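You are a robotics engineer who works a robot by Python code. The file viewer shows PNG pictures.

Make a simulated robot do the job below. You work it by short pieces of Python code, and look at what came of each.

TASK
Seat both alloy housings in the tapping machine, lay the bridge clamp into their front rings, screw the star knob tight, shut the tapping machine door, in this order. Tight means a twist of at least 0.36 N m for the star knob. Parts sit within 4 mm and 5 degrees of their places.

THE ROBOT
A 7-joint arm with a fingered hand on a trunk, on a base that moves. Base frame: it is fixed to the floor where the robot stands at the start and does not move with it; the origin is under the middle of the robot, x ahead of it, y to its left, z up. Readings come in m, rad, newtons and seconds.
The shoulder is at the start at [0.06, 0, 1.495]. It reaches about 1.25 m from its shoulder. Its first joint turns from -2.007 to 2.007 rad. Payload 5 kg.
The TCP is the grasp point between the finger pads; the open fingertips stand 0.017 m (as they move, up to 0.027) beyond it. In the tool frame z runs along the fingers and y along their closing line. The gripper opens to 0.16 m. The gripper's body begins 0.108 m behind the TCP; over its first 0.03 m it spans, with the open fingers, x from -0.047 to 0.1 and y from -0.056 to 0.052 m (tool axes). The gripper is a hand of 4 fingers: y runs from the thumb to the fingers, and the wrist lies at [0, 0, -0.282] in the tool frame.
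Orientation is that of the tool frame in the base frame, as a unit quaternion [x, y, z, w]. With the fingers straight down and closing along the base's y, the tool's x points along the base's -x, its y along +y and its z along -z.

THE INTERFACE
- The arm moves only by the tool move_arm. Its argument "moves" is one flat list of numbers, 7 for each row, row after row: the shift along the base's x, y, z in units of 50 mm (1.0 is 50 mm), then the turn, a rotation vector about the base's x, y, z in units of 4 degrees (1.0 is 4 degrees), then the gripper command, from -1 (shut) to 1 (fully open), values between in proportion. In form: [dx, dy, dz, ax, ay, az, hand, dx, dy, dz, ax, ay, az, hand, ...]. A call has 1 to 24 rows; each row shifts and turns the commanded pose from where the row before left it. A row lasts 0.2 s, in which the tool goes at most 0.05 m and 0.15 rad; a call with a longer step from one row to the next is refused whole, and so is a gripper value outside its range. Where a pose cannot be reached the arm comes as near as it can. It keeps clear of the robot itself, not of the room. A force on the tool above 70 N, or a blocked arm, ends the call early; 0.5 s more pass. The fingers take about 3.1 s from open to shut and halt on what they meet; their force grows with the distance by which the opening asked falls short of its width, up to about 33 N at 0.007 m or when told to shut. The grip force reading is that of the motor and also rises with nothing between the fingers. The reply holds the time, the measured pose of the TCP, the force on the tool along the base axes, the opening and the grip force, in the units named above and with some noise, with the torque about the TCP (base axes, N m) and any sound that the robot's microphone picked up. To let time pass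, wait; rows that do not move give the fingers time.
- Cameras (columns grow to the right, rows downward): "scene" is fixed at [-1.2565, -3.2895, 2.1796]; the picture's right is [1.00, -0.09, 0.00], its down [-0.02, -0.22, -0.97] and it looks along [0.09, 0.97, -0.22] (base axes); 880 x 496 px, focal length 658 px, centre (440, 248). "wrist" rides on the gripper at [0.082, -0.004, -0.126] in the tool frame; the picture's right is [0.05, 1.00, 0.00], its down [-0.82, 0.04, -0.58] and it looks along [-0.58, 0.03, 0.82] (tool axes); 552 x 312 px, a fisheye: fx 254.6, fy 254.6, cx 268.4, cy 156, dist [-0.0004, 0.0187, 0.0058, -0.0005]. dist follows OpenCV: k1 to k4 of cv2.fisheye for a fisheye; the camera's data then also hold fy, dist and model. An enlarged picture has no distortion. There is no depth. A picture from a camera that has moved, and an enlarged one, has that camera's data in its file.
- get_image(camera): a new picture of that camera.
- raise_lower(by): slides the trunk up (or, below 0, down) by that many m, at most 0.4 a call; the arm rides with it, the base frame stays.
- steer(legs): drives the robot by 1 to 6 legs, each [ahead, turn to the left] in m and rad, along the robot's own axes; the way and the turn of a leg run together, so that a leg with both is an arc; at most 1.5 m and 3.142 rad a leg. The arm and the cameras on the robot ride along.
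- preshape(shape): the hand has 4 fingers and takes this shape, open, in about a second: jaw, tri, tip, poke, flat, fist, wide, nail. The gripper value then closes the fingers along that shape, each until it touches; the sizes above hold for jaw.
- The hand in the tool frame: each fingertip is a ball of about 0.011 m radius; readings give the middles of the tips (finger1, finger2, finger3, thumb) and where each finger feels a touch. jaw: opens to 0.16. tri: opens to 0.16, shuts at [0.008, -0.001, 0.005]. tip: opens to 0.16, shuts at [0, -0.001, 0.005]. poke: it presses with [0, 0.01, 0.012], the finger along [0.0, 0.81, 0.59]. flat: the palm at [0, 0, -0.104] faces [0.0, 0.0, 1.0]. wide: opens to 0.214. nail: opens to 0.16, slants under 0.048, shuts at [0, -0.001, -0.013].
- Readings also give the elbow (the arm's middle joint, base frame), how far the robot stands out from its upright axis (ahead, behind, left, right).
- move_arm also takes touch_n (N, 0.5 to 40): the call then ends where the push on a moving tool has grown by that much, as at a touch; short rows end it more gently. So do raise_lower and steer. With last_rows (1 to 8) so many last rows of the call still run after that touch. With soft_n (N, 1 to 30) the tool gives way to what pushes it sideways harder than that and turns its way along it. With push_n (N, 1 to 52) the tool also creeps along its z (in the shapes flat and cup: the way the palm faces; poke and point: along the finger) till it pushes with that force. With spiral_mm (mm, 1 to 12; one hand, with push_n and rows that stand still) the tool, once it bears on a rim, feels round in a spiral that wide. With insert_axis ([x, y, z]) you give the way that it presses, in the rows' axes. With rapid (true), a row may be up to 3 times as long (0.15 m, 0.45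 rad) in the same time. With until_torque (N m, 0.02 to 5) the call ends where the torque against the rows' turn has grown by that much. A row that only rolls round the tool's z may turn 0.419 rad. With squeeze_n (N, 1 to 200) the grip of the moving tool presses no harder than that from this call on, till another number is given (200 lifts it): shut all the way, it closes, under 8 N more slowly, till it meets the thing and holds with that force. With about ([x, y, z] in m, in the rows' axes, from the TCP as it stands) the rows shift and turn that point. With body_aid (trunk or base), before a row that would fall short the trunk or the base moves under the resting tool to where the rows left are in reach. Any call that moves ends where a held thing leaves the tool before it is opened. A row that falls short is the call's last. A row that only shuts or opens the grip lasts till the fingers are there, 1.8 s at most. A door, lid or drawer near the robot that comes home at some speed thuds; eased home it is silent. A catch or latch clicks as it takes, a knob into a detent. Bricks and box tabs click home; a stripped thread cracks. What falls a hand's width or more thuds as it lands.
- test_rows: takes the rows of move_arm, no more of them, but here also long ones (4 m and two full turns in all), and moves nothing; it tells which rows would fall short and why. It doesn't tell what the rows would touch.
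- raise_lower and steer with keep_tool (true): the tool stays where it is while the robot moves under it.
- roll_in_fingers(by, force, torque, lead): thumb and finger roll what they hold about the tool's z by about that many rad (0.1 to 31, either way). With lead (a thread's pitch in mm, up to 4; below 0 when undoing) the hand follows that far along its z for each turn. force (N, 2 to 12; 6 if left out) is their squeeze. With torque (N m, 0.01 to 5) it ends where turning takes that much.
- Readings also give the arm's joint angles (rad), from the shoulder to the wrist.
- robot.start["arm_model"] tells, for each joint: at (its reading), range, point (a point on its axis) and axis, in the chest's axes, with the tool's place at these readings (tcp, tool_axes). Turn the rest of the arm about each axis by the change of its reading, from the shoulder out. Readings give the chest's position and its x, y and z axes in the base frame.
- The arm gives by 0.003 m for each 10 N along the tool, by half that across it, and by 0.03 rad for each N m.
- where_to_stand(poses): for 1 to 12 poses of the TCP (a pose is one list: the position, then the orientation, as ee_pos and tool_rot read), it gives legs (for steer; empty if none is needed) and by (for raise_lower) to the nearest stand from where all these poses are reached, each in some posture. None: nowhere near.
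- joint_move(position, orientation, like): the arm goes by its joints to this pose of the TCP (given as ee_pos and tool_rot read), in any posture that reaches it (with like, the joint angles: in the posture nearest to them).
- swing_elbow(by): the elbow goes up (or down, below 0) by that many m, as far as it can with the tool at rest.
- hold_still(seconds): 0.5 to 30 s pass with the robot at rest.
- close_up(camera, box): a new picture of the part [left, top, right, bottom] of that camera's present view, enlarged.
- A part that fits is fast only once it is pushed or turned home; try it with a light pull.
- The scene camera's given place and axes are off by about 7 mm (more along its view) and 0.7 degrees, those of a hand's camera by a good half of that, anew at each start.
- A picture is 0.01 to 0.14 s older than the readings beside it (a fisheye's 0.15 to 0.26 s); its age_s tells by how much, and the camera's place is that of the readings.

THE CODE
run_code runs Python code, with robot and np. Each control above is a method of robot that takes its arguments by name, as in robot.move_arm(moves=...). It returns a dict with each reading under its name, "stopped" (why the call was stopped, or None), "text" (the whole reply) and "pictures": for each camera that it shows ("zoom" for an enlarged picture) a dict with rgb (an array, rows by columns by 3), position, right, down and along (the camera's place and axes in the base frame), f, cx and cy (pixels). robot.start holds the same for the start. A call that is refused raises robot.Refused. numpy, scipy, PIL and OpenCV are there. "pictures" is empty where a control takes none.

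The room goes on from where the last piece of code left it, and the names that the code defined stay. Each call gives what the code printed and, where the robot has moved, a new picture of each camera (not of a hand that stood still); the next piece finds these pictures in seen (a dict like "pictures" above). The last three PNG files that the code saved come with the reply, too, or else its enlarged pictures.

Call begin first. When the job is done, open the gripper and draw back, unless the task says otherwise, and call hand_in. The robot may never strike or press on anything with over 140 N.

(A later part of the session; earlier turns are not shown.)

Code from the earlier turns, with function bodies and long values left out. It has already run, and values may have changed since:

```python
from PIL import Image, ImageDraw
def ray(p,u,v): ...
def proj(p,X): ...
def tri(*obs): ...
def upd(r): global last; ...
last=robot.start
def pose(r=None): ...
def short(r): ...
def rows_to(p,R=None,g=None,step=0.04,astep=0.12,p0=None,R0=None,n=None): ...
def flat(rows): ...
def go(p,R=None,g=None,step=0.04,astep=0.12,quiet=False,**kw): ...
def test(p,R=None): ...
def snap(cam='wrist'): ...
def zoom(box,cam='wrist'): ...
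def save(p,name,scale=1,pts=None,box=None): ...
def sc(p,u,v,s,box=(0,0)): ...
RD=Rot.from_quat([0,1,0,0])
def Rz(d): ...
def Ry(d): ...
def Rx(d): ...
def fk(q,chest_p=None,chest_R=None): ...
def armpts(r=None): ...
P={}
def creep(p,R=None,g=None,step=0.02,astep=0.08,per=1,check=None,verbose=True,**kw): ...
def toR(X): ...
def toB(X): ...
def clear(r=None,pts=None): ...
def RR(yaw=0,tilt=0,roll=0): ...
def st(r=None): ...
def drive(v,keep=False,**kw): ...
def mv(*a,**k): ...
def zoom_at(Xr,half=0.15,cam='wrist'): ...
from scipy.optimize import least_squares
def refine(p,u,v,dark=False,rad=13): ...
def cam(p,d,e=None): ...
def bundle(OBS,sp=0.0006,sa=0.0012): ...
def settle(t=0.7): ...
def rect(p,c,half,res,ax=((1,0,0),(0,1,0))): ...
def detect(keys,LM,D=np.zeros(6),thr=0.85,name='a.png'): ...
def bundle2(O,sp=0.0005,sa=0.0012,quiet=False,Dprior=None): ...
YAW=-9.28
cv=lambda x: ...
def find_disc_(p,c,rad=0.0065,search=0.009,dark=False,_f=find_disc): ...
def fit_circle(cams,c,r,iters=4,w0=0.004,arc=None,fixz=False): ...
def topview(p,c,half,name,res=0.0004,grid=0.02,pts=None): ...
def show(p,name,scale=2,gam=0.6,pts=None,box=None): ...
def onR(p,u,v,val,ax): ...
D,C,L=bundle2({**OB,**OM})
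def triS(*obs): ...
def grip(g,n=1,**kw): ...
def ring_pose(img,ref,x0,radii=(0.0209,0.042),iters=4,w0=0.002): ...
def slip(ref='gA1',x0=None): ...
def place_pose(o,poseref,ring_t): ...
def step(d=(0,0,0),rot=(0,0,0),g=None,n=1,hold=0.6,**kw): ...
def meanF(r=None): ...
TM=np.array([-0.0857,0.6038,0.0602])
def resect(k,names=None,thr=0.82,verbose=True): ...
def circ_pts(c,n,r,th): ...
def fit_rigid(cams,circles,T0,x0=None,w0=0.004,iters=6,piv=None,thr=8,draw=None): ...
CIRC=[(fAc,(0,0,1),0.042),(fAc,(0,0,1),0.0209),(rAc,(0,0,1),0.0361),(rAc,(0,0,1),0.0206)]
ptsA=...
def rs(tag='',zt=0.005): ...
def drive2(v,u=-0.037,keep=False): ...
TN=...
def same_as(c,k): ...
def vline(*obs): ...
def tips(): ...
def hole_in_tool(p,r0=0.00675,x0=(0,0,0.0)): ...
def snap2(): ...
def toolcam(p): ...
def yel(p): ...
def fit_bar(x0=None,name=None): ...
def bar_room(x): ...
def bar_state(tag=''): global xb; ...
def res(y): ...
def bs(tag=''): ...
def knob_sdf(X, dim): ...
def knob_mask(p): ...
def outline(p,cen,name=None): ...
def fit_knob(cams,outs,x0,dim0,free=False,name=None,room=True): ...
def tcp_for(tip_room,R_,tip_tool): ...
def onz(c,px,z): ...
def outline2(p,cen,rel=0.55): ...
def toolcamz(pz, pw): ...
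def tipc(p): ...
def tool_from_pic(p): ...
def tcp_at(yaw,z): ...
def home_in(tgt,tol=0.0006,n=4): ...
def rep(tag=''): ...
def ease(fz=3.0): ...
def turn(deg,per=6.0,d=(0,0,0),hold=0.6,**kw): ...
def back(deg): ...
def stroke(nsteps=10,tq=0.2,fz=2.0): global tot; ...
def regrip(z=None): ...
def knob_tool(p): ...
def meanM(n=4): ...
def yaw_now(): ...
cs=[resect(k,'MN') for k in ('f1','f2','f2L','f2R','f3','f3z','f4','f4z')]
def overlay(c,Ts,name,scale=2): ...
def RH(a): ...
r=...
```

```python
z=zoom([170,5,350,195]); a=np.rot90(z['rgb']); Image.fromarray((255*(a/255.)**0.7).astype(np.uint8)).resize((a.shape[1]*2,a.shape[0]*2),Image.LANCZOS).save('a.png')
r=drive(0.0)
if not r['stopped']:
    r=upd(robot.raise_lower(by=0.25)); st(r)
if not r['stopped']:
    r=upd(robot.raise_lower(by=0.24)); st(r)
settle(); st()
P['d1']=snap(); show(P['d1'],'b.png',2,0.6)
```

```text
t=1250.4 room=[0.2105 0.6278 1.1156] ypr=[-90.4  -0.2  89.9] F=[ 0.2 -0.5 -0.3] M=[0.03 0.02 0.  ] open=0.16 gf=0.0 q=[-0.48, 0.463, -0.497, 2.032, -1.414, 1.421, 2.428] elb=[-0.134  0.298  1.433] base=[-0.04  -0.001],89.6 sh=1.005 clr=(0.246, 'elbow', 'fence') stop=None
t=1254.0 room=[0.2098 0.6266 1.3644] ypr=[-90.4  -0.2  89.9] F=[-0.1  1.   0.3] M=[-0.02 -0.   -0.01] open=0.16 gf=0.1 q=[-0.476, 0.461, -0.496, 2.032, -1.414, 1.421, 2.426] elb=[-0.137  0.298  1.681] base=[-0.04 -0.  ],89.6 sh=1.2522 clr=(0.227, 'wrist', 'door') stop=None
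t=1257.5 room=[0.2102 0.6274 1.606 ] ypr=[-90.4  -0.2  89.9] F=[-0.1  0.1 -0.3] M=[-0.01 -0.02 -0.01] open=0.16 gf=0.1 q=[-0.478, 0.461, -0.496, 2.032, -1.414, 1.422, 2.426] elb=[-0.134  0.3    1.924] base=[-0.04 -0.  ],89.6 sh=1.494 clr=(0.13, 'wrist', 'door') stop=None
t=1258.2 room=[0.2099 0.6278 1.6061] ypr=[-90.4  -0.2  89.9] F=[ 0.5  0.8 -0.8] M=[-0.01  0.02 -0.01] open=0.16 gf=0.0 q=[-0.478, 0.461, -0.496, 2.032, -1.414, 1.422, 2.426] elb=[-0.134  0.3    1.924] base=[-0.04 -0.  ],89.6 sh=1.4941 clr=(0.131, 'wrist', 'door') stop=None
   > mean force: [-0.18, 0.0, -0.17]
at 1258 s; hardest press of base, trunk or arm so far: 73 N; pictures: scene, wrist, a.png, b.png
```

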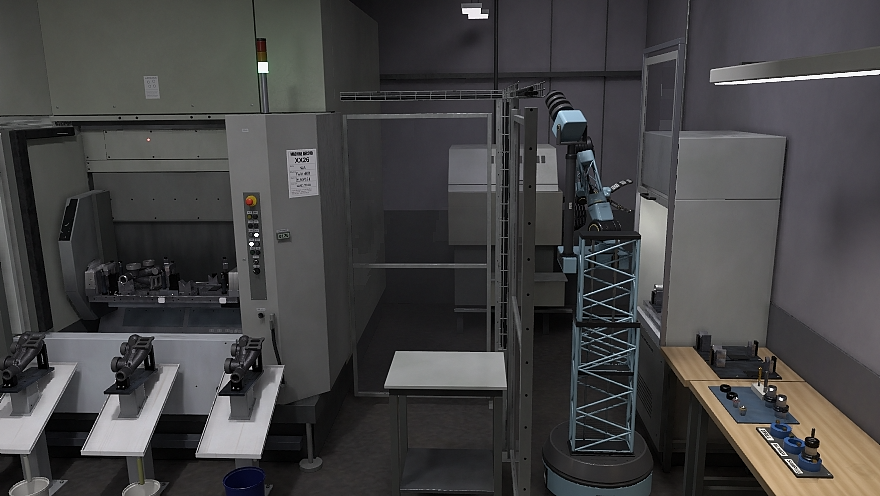

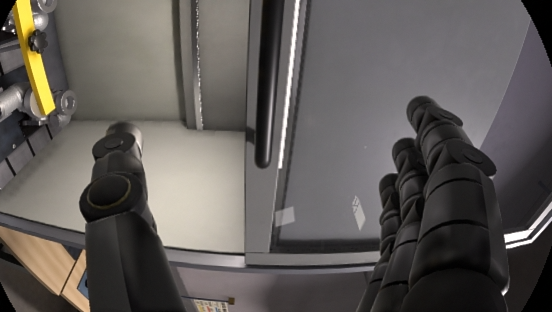

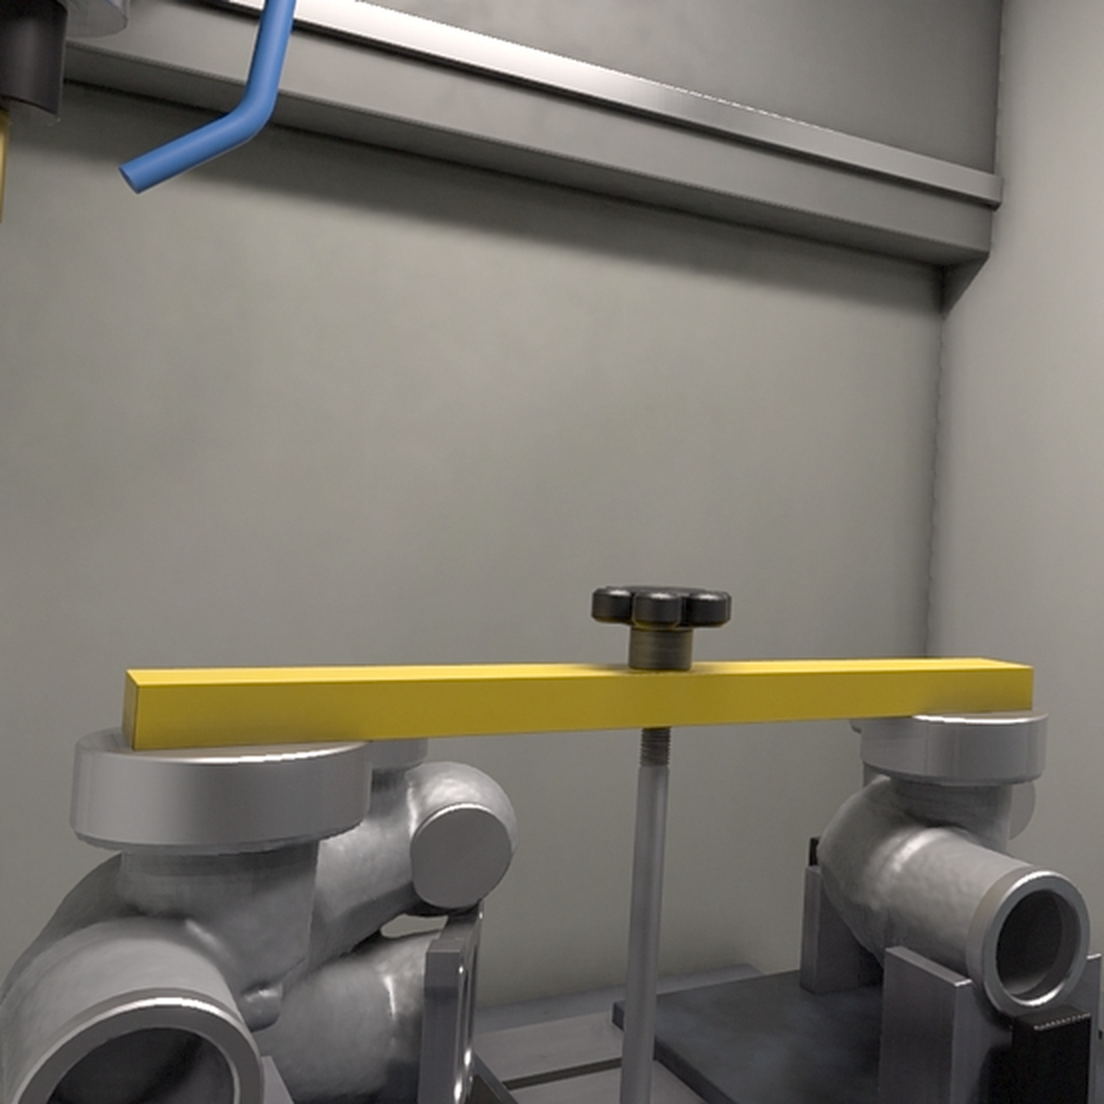

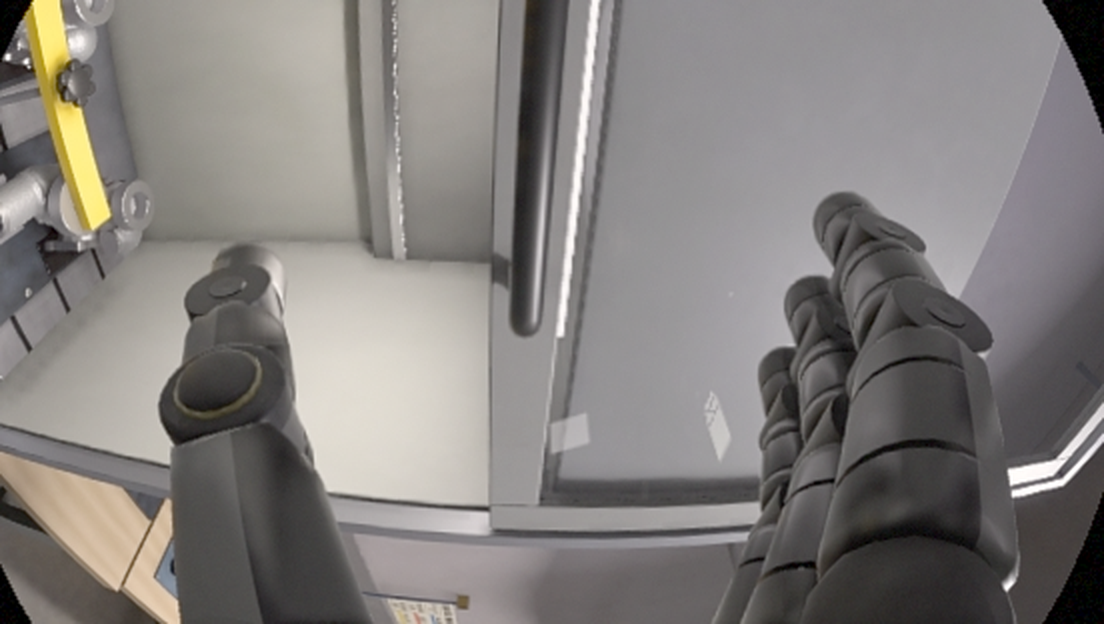

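```python
R9=RH(90)
P['d1z']=zoom([190,20,370,200])
r=mv([0.22,0.628,1.655],R9); settle(); P['d2z']=zoom([140,20,320,200])
r=mv([0.22,0.628,1.555],R9); settle(); P['d3z']=zoom([240,20,420,200])
im=np.hstack([P[k]['rgb'] for k in ('d1z','d2z','d3z')]); Image.fromarray((255*(im/255.)**0.7).astype(np.uint8)).save('a.png')
```

```text
t=1259.6 room=[0.2198 0.628  1.655 ] ypr=[-89.8   0.2  90. ] F=[-0.3  0.4  0. ] M=[-0.03  0.01  0.02] open=0.16 gf=0.0 q=[-0.482, 0.386, -0.515, 2.005, -1.443, 1.429, 2.342] elb=[-0.119  0.268  1.94 ] base=[-0.04 -0.  ],89.6 sh=1.4941 clr=(0.121, 'wrist', 'door') stop=None
t=1262.0 room=[0.2194 0.6254 1.5558] ypr=[-90.   -0.2  90.2] F=[-0.4  0.2  0.7] M=[-0.    0.02  0.03] open=0.16 gf=0.1 q=[-0.457, 0.545, -0.496, 2.054, -1.415, 1.377, 2.524] elb=[-0.144  0.331  1.9  ] base=[-0.04 -0.  ],89.6 sh=1.4941 clr=(0.122, 'wrist', 'door') stop=None
at 1263 s; hardest press of base, trunk or arm so far: 73 N; pictures: scene, wrist, a.png
```

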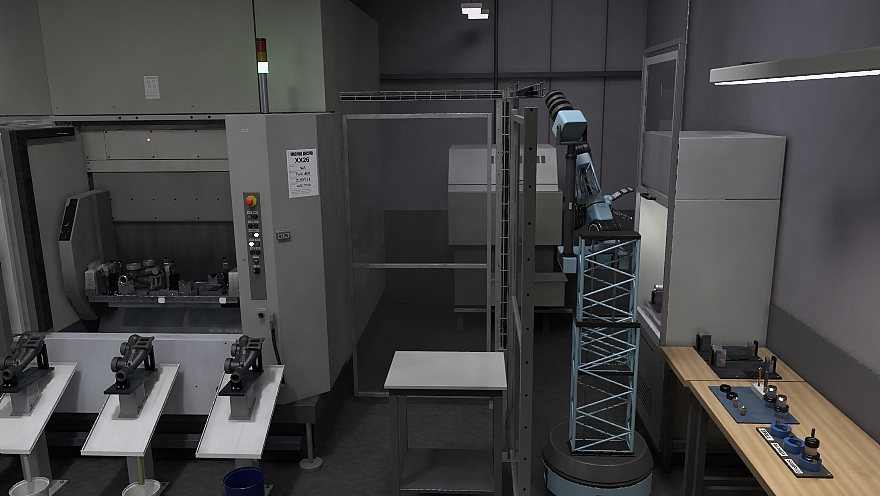

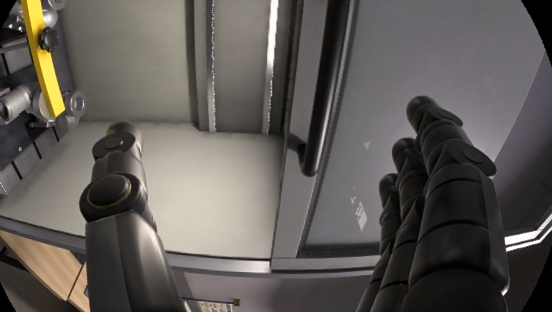

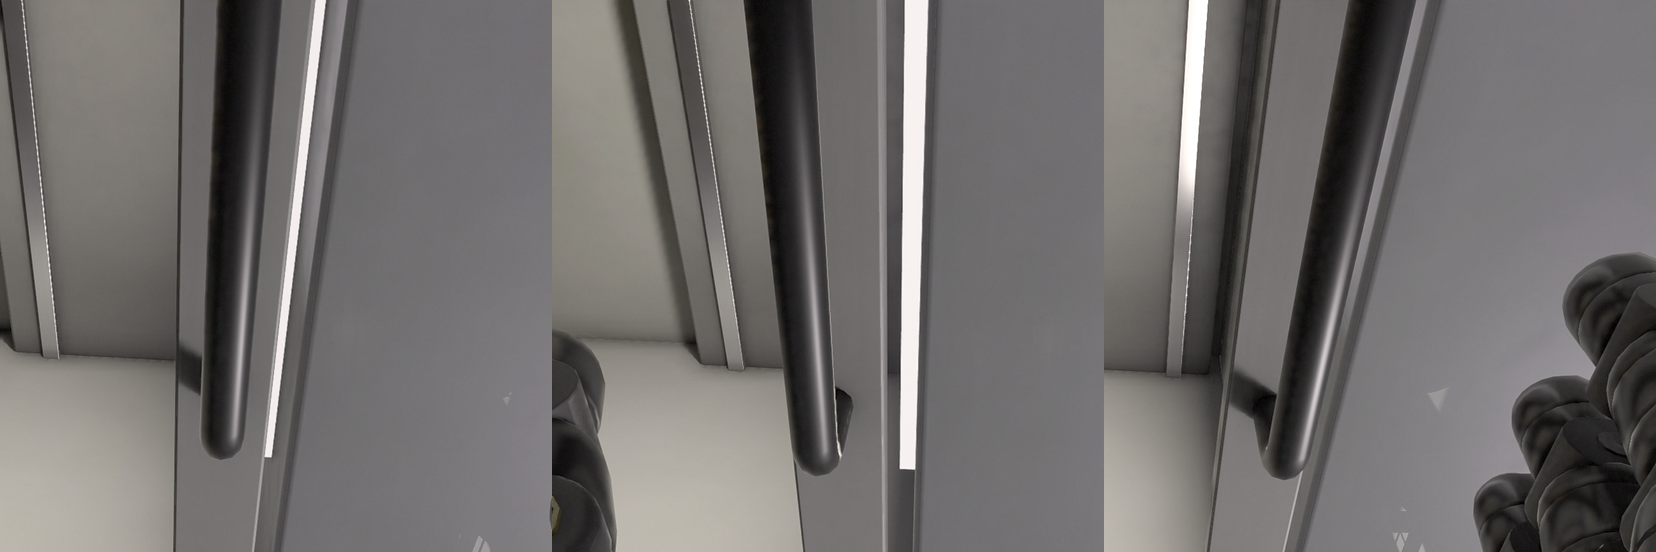

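```python
E={'d1z':[(217,2),(280,2),(209,220),(262,220),(202,430),(244,430)],
   'd2z':[(746-552,2),(812-552,2),(769-552,220),(825-552,220),(792-552,445),(837-552,445)],
   'd3z':[(1347-1104,2),(1414-1104,2),(1307-1104,220),(1362-1104,220),(1268-1104,445),(1309-1104,445)]}
RS=[[toR(x) for x in ray(cam(P[k],D),*px)] for k in E for px in E[k]]
def res(y):
    c=np.array([y[0],0.628,y[1]]); a=np.array([y[3],1,y[4]]); out=[]
    for o,d in RS:
        n=np.cross(d,a); n/=np.linalg.norm(n); out.append(abs((c-o)@n)-y[2])
    return out
s=least_squares(res,[0.31,1.61,0.01,0,0]); print(s.x,np.round(s.fun,4)); BAR=np.array([s.x[0],0.628,s.x[1]])
def onu(c,px,u):
    o,d=[toR(x) for x in ray(c,*px)]; return o+d*(u-o[0])/d[0]
for u in (0.34,0.35,0.36,0.37):
    print(u,onu(cam(P['d1z'],D),(176,300),u),onu(cam(P['d2z'],D),(799-552,520),u),onu(cam(P['d3z'],D),(1212-1104,520),u))
```

```text
[ 0.3052  1.6025  0.0085 -0.0014  0.0009] [-0.      0.0002 -0.0002  0.0004 -0.0007  0.0004  0.0001 -0.0001  0.0001
  0.      0.0004 -0.0003  0.0002  0.0002  0.0004 -0.0002 -0.0002 -0.0006]
0.34 [0.34   0.5902 1.5815] [0.34   0.4796 1.5835] [0.34   0.4801 1.5796]
0.35 [0.35   0.5855 1.5809] [0.35   0.4702 1.5808] [0.35   0.4706 1.581 ]
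0.36 [0.36   0.5808 1.5802] [0.36   0.4607 1.5782] [0.36   0.461  1.5824]
0.37 [0.37   0.5761 1.5796] [0.37   0.4512 1.5755] [0.37   0.4514 1.5837]
at 1263 s; hardest press of base, trunk or arm so far: 73 N; pictures: none, as the robot has not moved
```

```python
grip(-0.15,2)
HD=np.array([0.3025,0.628,1.604])
r=mv([0.24,0.628,1.604],R9,step=0.02); settle()
r=mv(HD,R9,step=0.008,touch_n=4,minc=-0.01); settle()
home_in(HD,tol=0.001,n=2); st(); print(tips())
p=snap(); show(cam(p,D),'a.png',2,0.6,pts=np.vstack([tips(),BAR]))
z=zoom([600,170,680,230],'scene'); show(z,'b.png',1,0.6)
```

```text
t=1265.3 room=[0.2196 0.6268 1.5541] ypr=[-90.4  -0.2  90.1] F=[-0.1 -0.2  0.1] M=[-0.    0.03 -0.03] open=0.0685 gf=0.1 q=[-0.457, 0.546, -0.494, 2.053, -1.412, 1.379, 2.522] elb=[-0.144  0.333  1.902] base=[-0.04 -0.  ],89.6 sh=1.4941 clr=(0.123, 'wrist', 'door') stop=None
   > mean force: [-0.07, -0.01, -0.03]
[[0.0301, 0.0442, 0.0051], [-0.0009, 0.0442, 0.0052], [-0.0306, 0.0436, 0.0058], [0.0003, -0.0472, 0.0042]]
t=1266.6 room=[0.2406 0.6282 1.6048] ypr=[-89.8   0.1  90.1] F=[ 0.1 -0.3  0.1] M=[-0.02  0.03  0.  ] open=0.068 gf=0.0 q=[-0.45, 0.466, -0.527, 2.037, -1.457, 1.368, 2.442] elb=[-0.128  0.303  1.924] base=[-0.04 -0.  ],89.6 sh=1.4941 clr=(0.101, 'wrist', 'door') stop=None
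t=1271.1 room=[0.3029 0.6278 1.603 ] ypr=[-89.8   0.1  90.1] F=[ 0.9  0.  -0.4] M=[-0.01 -0.01  0.02] open=0.068 gf=0.1 q=[-0.372, 0.482, -0.569, 2.032, -1.531, 1.279, 2.464] elb=[-0.109  0.315  1.919] base=[-0.04 -0.  ],89.6 sh=1.4941 clr=(0.038, 'wrist', 'door') stop=None
at [0.3021 0.6267 1.6037] want [0.3025 0.628  1.604 ]
t=1274.0 room=[0.3021 0.6267 1.6037] ypr=[-89.8   0.1  90.1] F=[-0.3  0.5  0. ] M=[0.02 0.02 0.03] open=0.068 gf=0.0 q=[-0.374, 0.48, -0.569, 2.033, -1.531, 1.279, 2.463] elb=[-0.11   0.315  1.918] base=[-0.04 -0.  ],89.6 sh=1.4941 clr=(0.039, 'wrist', 'door') stop=None
   > mean force: [0.09, 0.2, 0.02]
[[0.307  0.6567 1.648 ]
 [0.3072 0.6257 1.6479]
 [0.3079 0.596  1.6472]
 [0.3064 0.6271 1.5565]]
at 1274 s; hardest press of base, trunk or arm so far: 73 N; pictures: scene, wrist, a.png, b.png
```

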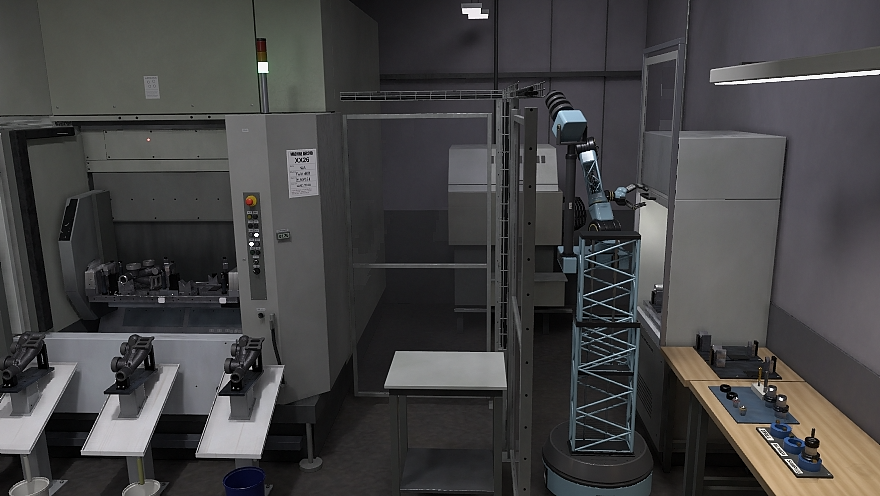

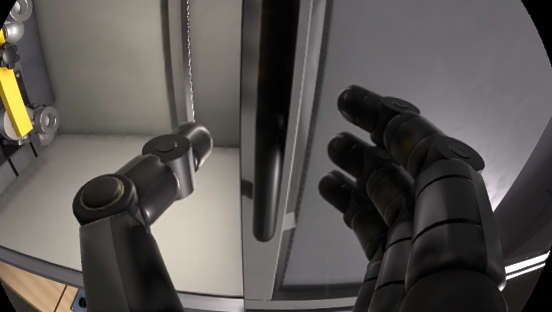

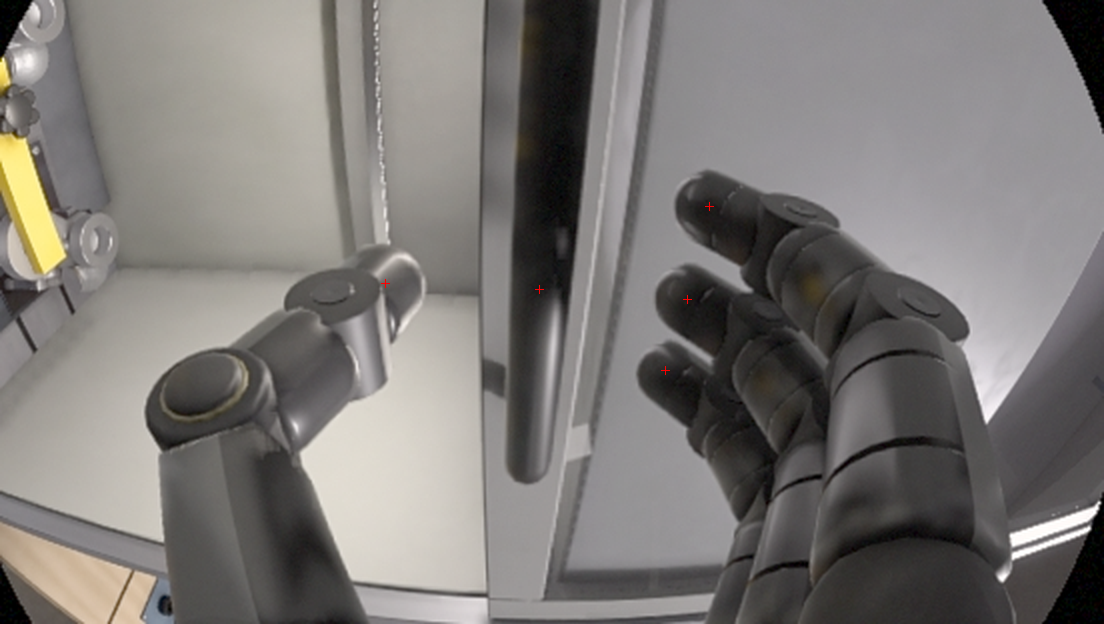

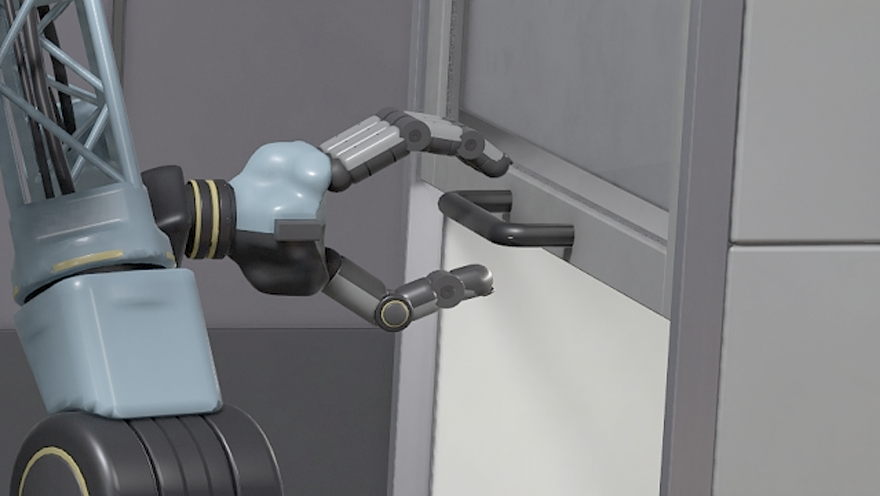

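```python
step((0.002,0,0))
grip(-1,1,squeeze_n=25); settle(2.0); st(); print(last['fingertips'])
for i in range(8):
    step((0,0,-0.003)); f=meanF(); print(toR(pose()[0]),f.round(1),toR(last['moment']).round(2),last['opening'],last['gripper_force'],[l for l in last['text'].split('\n') if l.startswith('sound') or 'heard' in l])
    if np.abs(f).max()>30: break
st(); print(last['fingertips'])
z=zoom([610,175,670,220],'scene'); show(z,'b.png',1,0.6)
```

```text
t=1278.2 room=[0.3055 0.6259 1.6025] ypr=[-89.8   0.1  90.1] F=[ 2.9 -0.7  0.7] M=[-0.    0.01  0.01] open=0.012 gf=25.1 q=[-0.37, 0.48, -0.571, 2.035, -1.536, 1.274, 2.466] elb=[-0.111  0.313  1.921] base=[-0.04 -0.  ],89.6 sh=1.494 clr=(0.035, 'wrist', 'door') stop=None
   > mean force: [0.4, -0.11, -0.09]
   > touch: [[0.0299, 0.0082, 0.0023], [0.0001, 0.0085, 0.0025], [-0.0298, 0.0073, 0.0023], [0.0002, -0.0088, 0.0017]]
[[0.0295, 0.0143, 0.0059], [-0.0003, 0.0162, 0.0059], [-0.0301, 0.0156, 0.0056], [0.0001, -0.018, 0.0043]]
t=1280.2 room=[0.3055 0.6259 1.6025] ypr=[-89.8   0.1  90.1] F=[ 1.8 -0.9  0.8] M=[-0.03  0.01  0.  ] open=0.0119 gf=24.9 q=[-0.37, 0.48, -0.571, 2.035, -1.536, 1.274, 2.466] elb=[-0.111  0.313  1.921] base=[-0.04 -0.  ],89.6 sh=1.4941 clr=(0.035, 'wrist', 'door') stop=None
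   > mean force: [2.39, -1.05, -0.14]
   > touch: [[0.0297, 0.0079, 0.0028], [-0.0002, 0.0085, 0.0021], [-0.0299, 0.0079, 0.0017], [-0.0004, -0.0092, 0.0011]]
[[0.0295, 0.0143, 0.0059], [-0.0003, 0.0162, 0.0059], [-0.0301, 0.0156, 0.0056], [0.0001, -0.018, 0.0043]]
[0.3056 0.6265 1.6024] [ 2.2 -1.5  1.5] [ 0.03 -0.04  0.  ] 0.0115 25.5 []
[0.3064 0.6263 1.6016] [4.7 1.2 8.4] [-0.01 -0.05 -0.02] 0.0109 25.4 []
[0.3062 0.6262 1.5976] [4.3 1.  8.4] [-0.03 -0.08  0.  ] 0.0115 25.2 []
[0.3066 0.6254 1.5939] [4.8 0.6 7.8] [ 0.01 -0.04  0.03] 0.0113 25.0 []
[0.3071 0.6266 1.5922] [4.5 0.4 8. ] [ 0.05 -0.02 -0.01] 0.0114 25.5 []
[0.3059 0.6272 1.5896] [4. 1. 8.] [-0.03 -0.01  0.01] 0.0118 24.6 []
[0.3072 0.6264 1.5875] [4.4 0.8 8.4] [ 0.   -0.02 -0.01] 0.0118 24.9 []
[0.3063 0.6254 1.5835] [4.6 0.7 7.7] [-0.05 -0.01  0.  ] 0.0118 25.2 []
t=1289.3 room=[0.3063 0.6254 1.5835] ypr=[-89.8   0.2  90.2] F=[4.1 0.2 8.1] M=[-0.05 -0.01  0.  ] open=0.0118 gf=25.2 q=[-0.363, 0.517, -0.567, 2.042, -1.534, 1.267, 2.508] elb=[-0.109  0.33   1.913] base=[-0.04 -0.  ],89.6 sh=1.4941 clr=(0.034, 'wrist', 'door') stop=None
   > mean force: [4.68, -0.05, 7.71]
   > touch: [[0.0297, 0.0102, 0.0019], [0.0002, 0.0104, 0.0014], [-0.0296, 0.0104, 0.0024], [0.0003, -0.0077, 0.0008]]
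[[0.0299, 0.0174, 0.0066], [0.0003, 0.0169, 0.0057], [-0.03, 0.0167, 0.0061], [0.0003, -0.0164, 0.0045]]
at 1289 s; hardest press of base, trunk or arm so far: 73 N; pictures: scene, wrist, b.png
```

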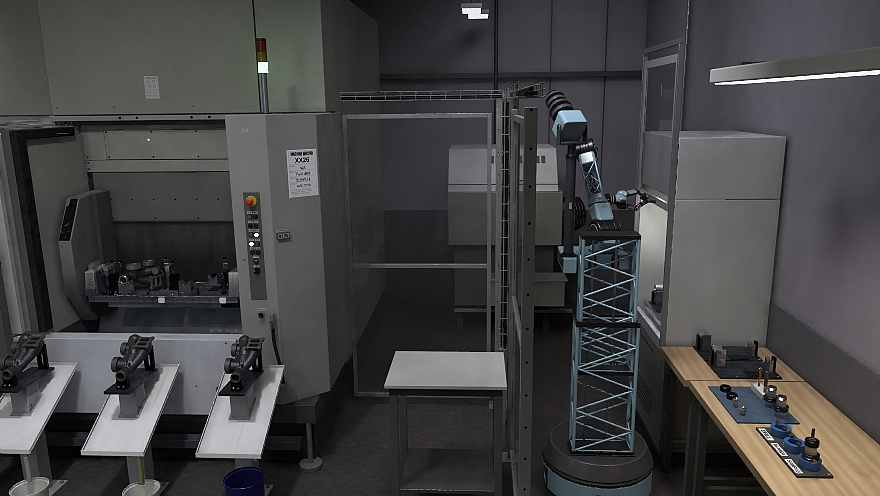

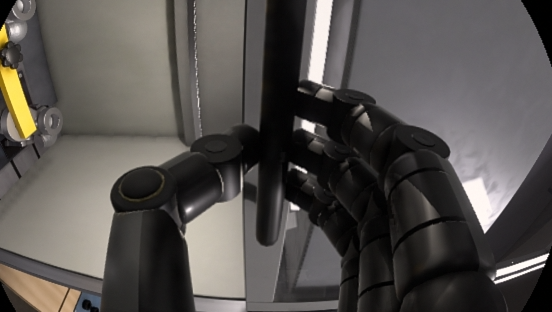

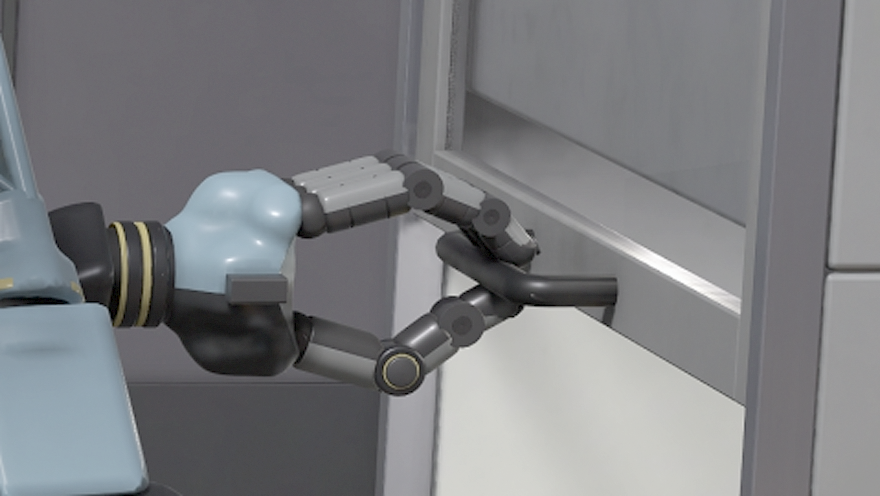

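```python
for i in range(7):
    r=upd(robot.raise_lower(by=-0.1,touch_n=15)); s_=r['stopped']; tx=r['text']; settle(0.5)
    f=meanF(); print(toR(pose()[0]),f.round(1),toR(last['moment']).round(2),last['opening'],last['gripper_force'],last['chest position'][2],s_,clear())
    if s_ or np.abs(f).max()>20: print(tx); break
st()
z=zoom([610,280,700,360],'scene'); show(z,'b.png',1,0.6)
```

```text
[0.307  0.6262 1.4828] [4.6 0.7 8.6] [0.01 0.03 0.04] 0.0114 24.6 1.3941 None (0.074, 'wrist', 'door')
[0.3085 0.627  1.3841] [6.6 1.3 7.4] [-0.04  0.    0.  ] 0.0108 25.1 1.2945 None (0.154, 'wrist', 'door')
[0.3103 0.6267 1.2831] [8.8 2.1 8.9] [ 0.04  0.02 -0.02] 0.0109 24.7 1.1953 None (0.244, 'wrist', 'door')
[0.3108 0.6258 1.1833] [10.2  0.9  6.8] [-0.01  0.02  0.04] 0.0107 24.7 1.0935 None (0.274, 'elbow', 'fence')
[0.31   0.6264 1.0842] [12.3  1.5  9.4] [ 0.    0.06 -0.01] 0.0101 24.2 0.9952 None (0.224, 'wrist', 'low')
[0.3139 0.6265 0.984 ] [19.1  3.3  7.6] [-0.02  0.16  0.  ] 0.0102 25.5 0.8957 None (0.151, 'wrist', 'low')
[0.3146 0.6259 0.8843] [19.6  3.6  9.4] [-0.02  0.21  0.04] 0.0091 25.3 0.7969 None (0.109, 'wrist', 'low')
t=1340.2 room=[0.3146 0.6259 0.8843] ypr=[-90.   -0.1  89.7] F=[20.5  3.7  9.2] M=[-0.02  0.21  0.04] open=0.0091 gf=25.3 q=[-0.342, 0.515, -0.557, 2.039, -1.538, 1.262, 2.501] elb=[-0.104  0.332  1.212] base=[-0.04 -0.  ],89.6 sh=0.7969 clr=(0.109, 'wrist', 'low') stop=None
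   > mean force: [19.9, 0.39, 9.4]
   > touch: [[0.0301, 0.0136, -0.0031], [-0.0001, 0.0145, -0.0031], [-0.0298, 0.0134, -0.0023], [-0.0011, 0.0001, -0.0048]]
at 1340 s; hardest press of base, trunk or arm so far: 73 N; pictures: scene, wrist, b.png
```

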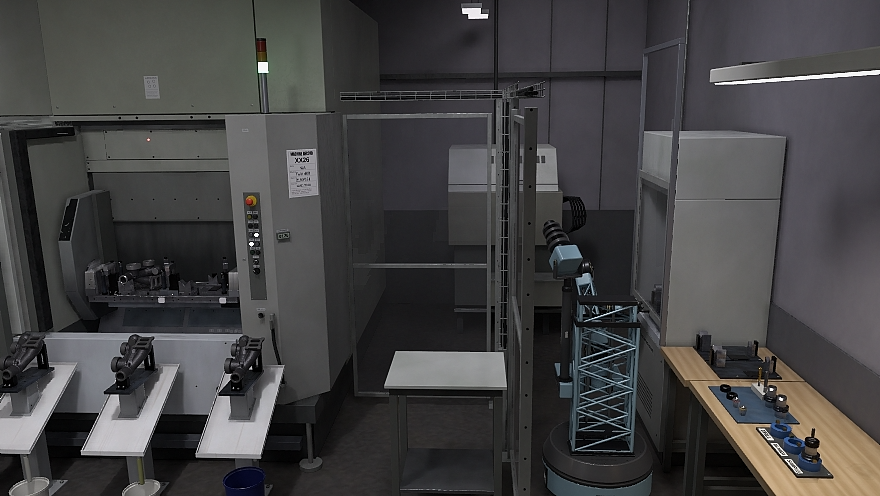

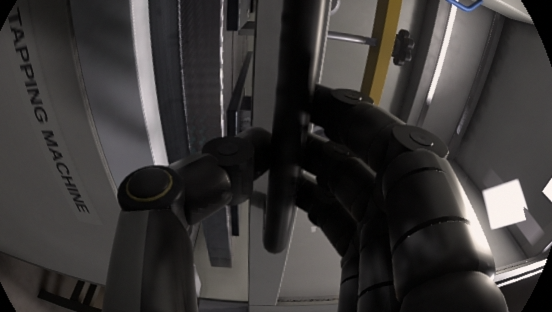

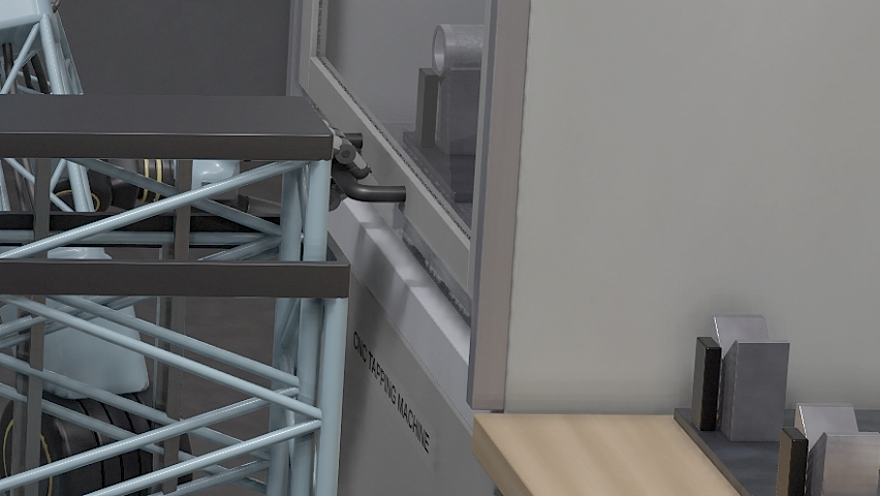

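```python
step((0,0,0.002))
grip(-0.55,2); settle(1.0); st(); print(tips())
p=snap(); show(cam(p,D),'a.png',2,0.6,pts=tips())
P['d4z']=zoom([190,60,370,240]); show(P['d4z'],'b.png',1,0.6)
```

```text
t=1344.9 room=[0.3202 0.6258 0.8847] ypr=[-90.   -0.1  89.7] F=[ 0.3 -0.2 -0.4] M=[-0.    0.01  0.02] open=0.0359 gf=0.2 q=[-0.335, 0.515, -0.56, 2.035, -1.545, 1.251, 2.499] elb=[-0.106  0.331  1.214] base=[-0.04 -0.  ],89.6 sh=0.7966 clr=(0.108, 'wrist', 'low') stop=None
   > mean force: [1.35, -0.11, 0.16]
[[0.0298, 0.0295, 0.0058], [0.0001, 0.0292, 0.0055], [-0.0297, 0.0279, 0.0061], [0.0002, -0.0299, 0.0035]]
t=1345.9 room=[0.3203 0.6258 0.8847] ypr=[-90.   -0.1  89.7] F=[-1.  -0.6 -0.2] M=[-0.    0.01  0.01] open=0.0359 gf=0.1 q=[-0.335, 0.515, -0.56, 2.035, -1.545, 1.251, 2.499] elb=[-0.106  0.331  1.214] base=[-0.04 -0.  ],89.6 sh=0.7966 clr=(0.108, 'wrist', 'low') stop=None
   > mean force: [-0.25, 0.06, 0.06]
[[0.3262 0.6557 0.9141]
 [0.3259 0.626  0.9139]
 [0.3265 0.5962 0.9126]
 [0.3236 0.626  0.8548]]
at 1346 s; hardest press of base, trunk or arm so far: 73 N; pictures: scene, wrist, a.png, b.png
```

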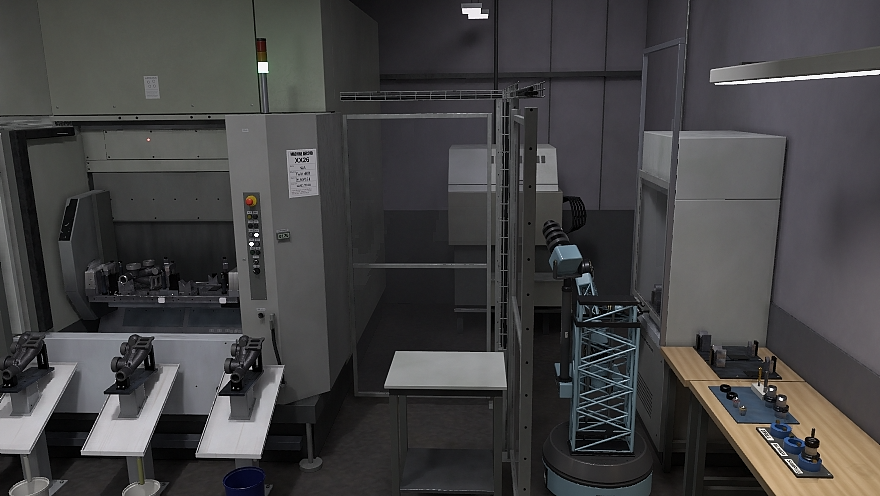

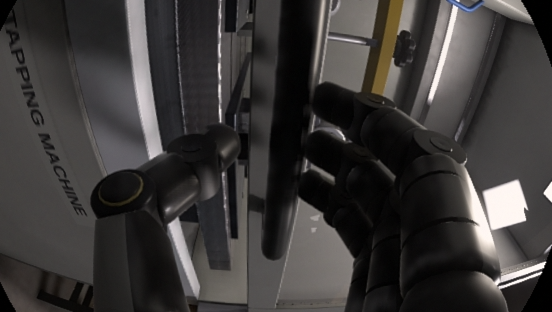

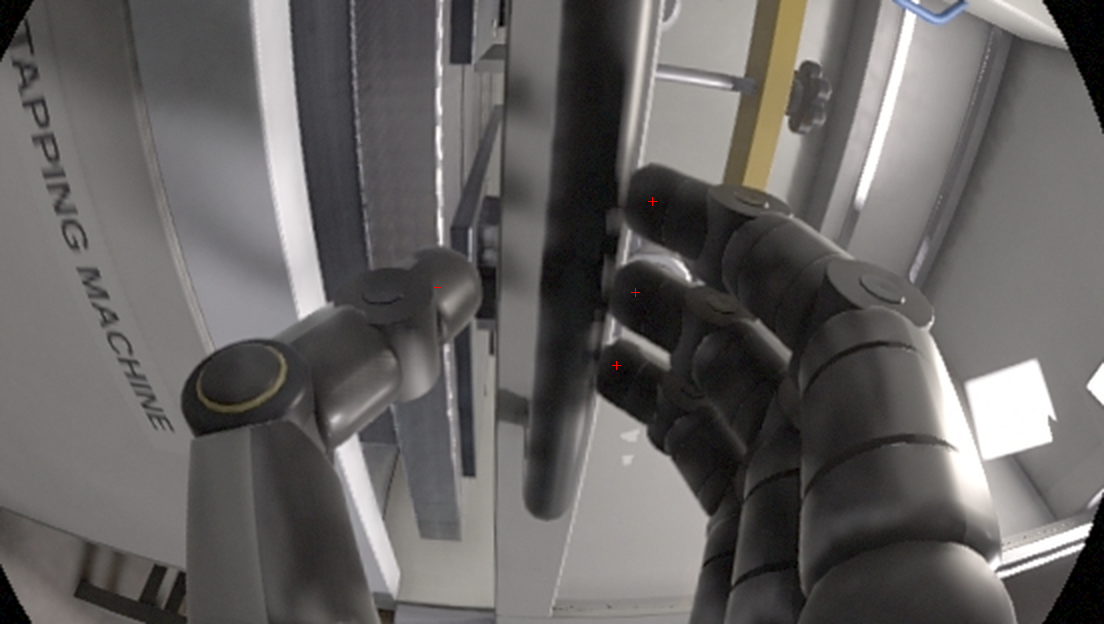

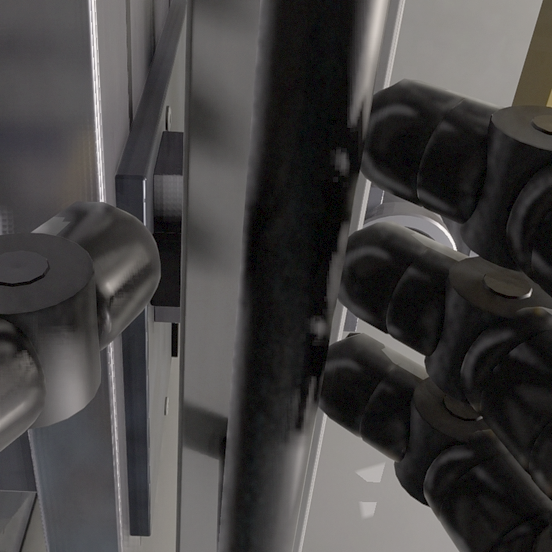

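```python
r=mv([0.3015,0.627,0.8935],R9,step=0.005,touch_n=5); settle(); home_in(np.array([0.3015,0.627,0.8935]),tol=0.001,n=2)
grip(-1,1,squeeze_n=18); settle(2.0); st()
for i in range(2):
    step((0,0,-0.004)); print(toR(pose()[0]),meanF().round(1))
for i in range(5):
    r=step((0,0,-0.01),n=3); f=meanF(); print(toR(pose()[0]),f.round(1),last['opening'],last['gripper_force'])
    if np.abs(f).max()>14: break
st()
z=zoom([630,310,690,360],'scene'); show(z,'b.png',1,0.6)
```

```text
t=1348.0 room=[0.2858 0.6284 0.8913] ypr=[-90.1  -0.1  90.2] F=[ 0.3  0.4 -0.1] M=[-0.01 -0.01  0.01] open=0.0359 gf=0.0 q=[-0.382, 0.503, -0.545, 2.039, -1.506, 1.306, 2.484] elb=[-0.117  0.323  1.215] base=[-0.04 -0.  ],89.6 sh=0.7966 clr=(0.141, 'wrist', 'low') stop=None
at [0.2996 0.6258 0.8935] want [0.3015 0.627  0.8935]
t=1352.4 room=[0.3002 0.626  0.8937] ypr=[-90.1  -0.1  90.2] F=[-0.5  0.8  2.2] M=[-0.07 -0.    0.  ] open=0.0147 gf=16.5 q=[-0.367, 0.499, -0.555, 2.039, -1.525, 1.288, 2.484] elb=[-0.11   0.324  1.218] base=[-0.04 -0.  ],89.6 sh=0.7967 clr=(0.129, 'wrist', 'low') stop=None
   > mean force: [-0.11, -0.04, 0.43]
   > touch: [[0.03, 0.0062, 0.0059], [0.0002, 0.0075, 0.006], [-0.0301, 0.0069, 0.0059], [-0.0002, -0.0114, 0.0053]]
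[[0.0299, 0.0166, 0.0068], [0.0005, 0.0172, 0.0062], [-0.03, 0.0157, 0.0063], [-0.0005, -0.0225, 0.004]]
t=1354.4 room=[0.3011 0.6252 0.8928] ypr=[-90.1   0.1  90.3] F=[ 2.6 -0.4  2.1] M=[ 0.03 -0.05  0.  ] open=0.014 gf=18.2 q=[-0.367, 0.499, -0.557, 2.04, -1.527, 1.286, 2.485] elb=[-0.11   0.324  1.218] base=[-0.04 -0.  ],89.6 sh=0.7966 clr=(0.128, 'wrist', 'low') stop=None
   > mean force: [0.98, 0.1, 2.0]
   > touch: [[0.0304, 0.0077, 0.0049], [0.0001, 0.007, 0.0047], [-0.0295, 0.0069, 0.006], [-0.0002, -0.0103, 0.0042]]
[0.3006 0.6258 0.8919] [ 0.5 -2.1  9.3]
[0.3012 0.6263 0.8884] [-0.  -2.7  8.2]
[0.3009 0.625  0.8796] [2.3 0.  8.8] 0.0147 18.2
[0.3003 0.6261 0.8687] [ 3.  -0.   8.3] 0.0147 17.7
[0.3003 0.626  0.8573] [ 2.8 -2.3  8.5] 0.0148 18.5
[0.299  0.6259 0.8503] [ 2.7 -2.4  8.4] 0.0148 18.2
[0.3    0.6259 0.8405] [ 2.5 -2.   8.5] 0.0148 18.1
t=1364.3 room=[0.3    0.6259 0.8405] ypr=[-90.2  -0.   90.3] F=[ 3.  -1.9  8. ] M=[ 0.02 -0.08  0.04] open=0.0148 gf=18.1 q=[-0.351, 0.595, -0.541, 2.054, -1.518, 1.267, 2.59] elb=[-0.12   0.359  1.19 ] base=[-0.04 -0.  ],89.6 sh=0.7967 clr=(0.123, 'wrist', 'low') stop=None
   > mean force: [2.19, -2.4, 8.48]
   > touch: [[0.0293, 0.0082, 0.0052], [0.0011, 0.0082, 0.0052], [-0.0303, 0.0079, 0.0055], [0.0, -0.0103, 0.0037]]
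at 1364 s; hardest press of base, trunk or arm so far: 73 N; pictures: scene, wrist, b.png
```

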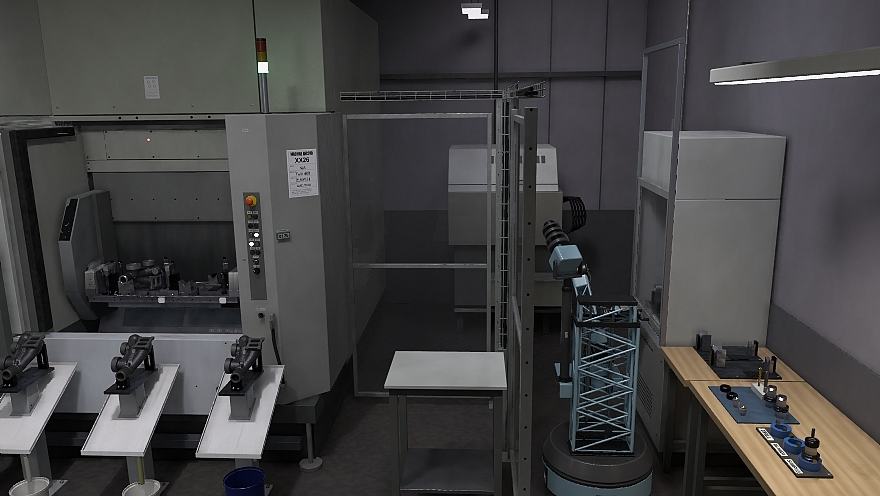

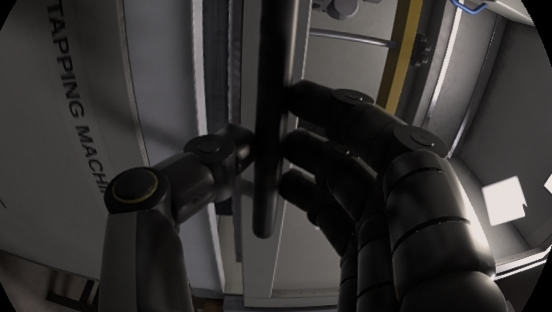

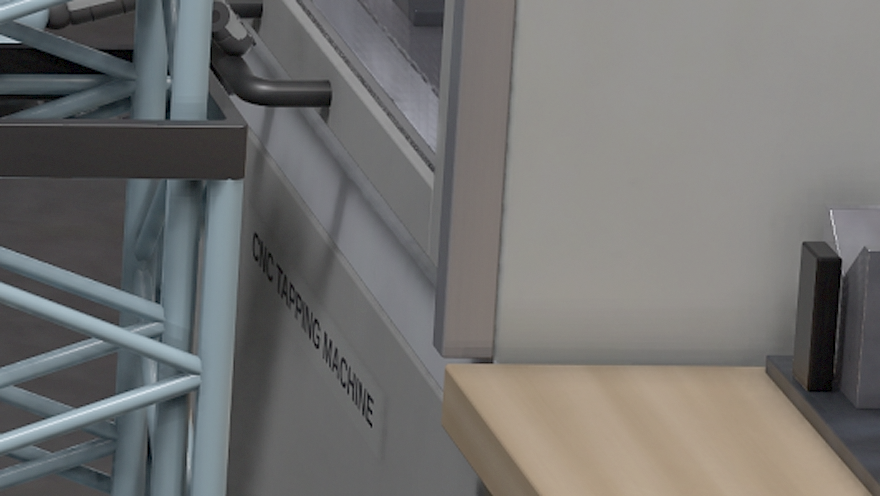

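```python
known=['clock','ee_pos','tool_rot','ft_force','moment','opening','gripper_force','joint angles','elbow','trunk travel','robot x','chest','stands','fingertips','shape','joints allow','hardest press','stops so far','touch','mean force']
def extra(r): return [l for l in r['text'].split('\n') if not any(l.startswith(k) for k in known)]
for i in range(25):
    r=step((0,0,-0.003),n=2,hold=0); e1=extra(r); r=settle(0.5); f=meanF()
    print(toR(pose()[0]),f.round(1),last['opening'],last['gripper_force'],e1,extra(r))
    if np.abs(f).max()>18: break
st()
z=zoom([630,310,690,360],'scene'); show(z,'b.png',1,0.6)
```

```text
[0.3006 0.626  0.837 ] [ 2.8 -2.1  8.7] 0.0148 18.1 [] []
[0.3005 0.6267 0.832 ] [ 2.8 -2.3  8.7] 0.0148 18.0 [] []
[0.3003 0.6262 0.831 ] [ 0.4 -2.6  8.8] 0.0144 17.8 [] []
[0.3003 0.6274 0.8265] [ 0.4 -2.6  8.9] 0.0144 18.5 [] []
[0.3002 0.6263 0.8248] [-0.2 -3.1  9.4] 0.0144 18.5 [] []
[0.3003 0.6269 0.8212] [ 1.9 -2.1  9.1] 0.0144 17.4 [] []
[0.3011 0.6256 0.8192] [ 2.3 -2.1  9.1] 0.0144 18.0 [] []
[0.3002 0.6274 0.8154] [ 2.  -1.8  9.7] 0.0143 18.3 [] []
[0.3    0.6265 0.8118] [1.9 0.1 8.8] 0.0143 18.3 [] []
[0.3003 0.6264 0.8095] [2.3 0.7 9.1] 0.0143 17.5 [] []
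[0.3009 0.6254 0.8053] [ 0.5 -0.   8.7] 0.0143 17.8 [] []
[0.3009 0.6261 0.8043] [ 0.9 -0.6 11.8] 0.0143 17.5 ['heard: thud'] []
[0.3004 0.6255 0.8029] [ 1.8  1.  17.4] 0.0138 17.7 [] []
[0.2988 0.6256 0.7997] [-1.3  0.8 20.2] 0.0126 18.1 [] []
t=1380.8 room=[0.2988 0.6256 0.7997] ypr=[-90.1   0.1  90.8] F=[-1.2  0.2 20.4] M=[-0.06 -0.22 -0.02] open=0.0126 gf=18.1 q=[-0.342, 0.67, -0.529, 2.058, -1.511, 1.257, 2.665] elb=[-0.126  0.39   1.163] base=[-0.04 -0.  ],89.6 sh=0.7967 clr=(0.124, 'wrist', 'low') stop=None
   > mean force: [-1.13, 0.97, 20.16]
   > touch: [[0.0295, 0.01, 0.007], [0.0001, 0.0123, 0.0071], [-0.0289, 0.0121, 0.0071], [-0.0003, -0.0069, 0.0035]]
at 1381 s; hardest press of base, trunk or arm so far: 73 N; pictures: scene, wrist, b.png
```

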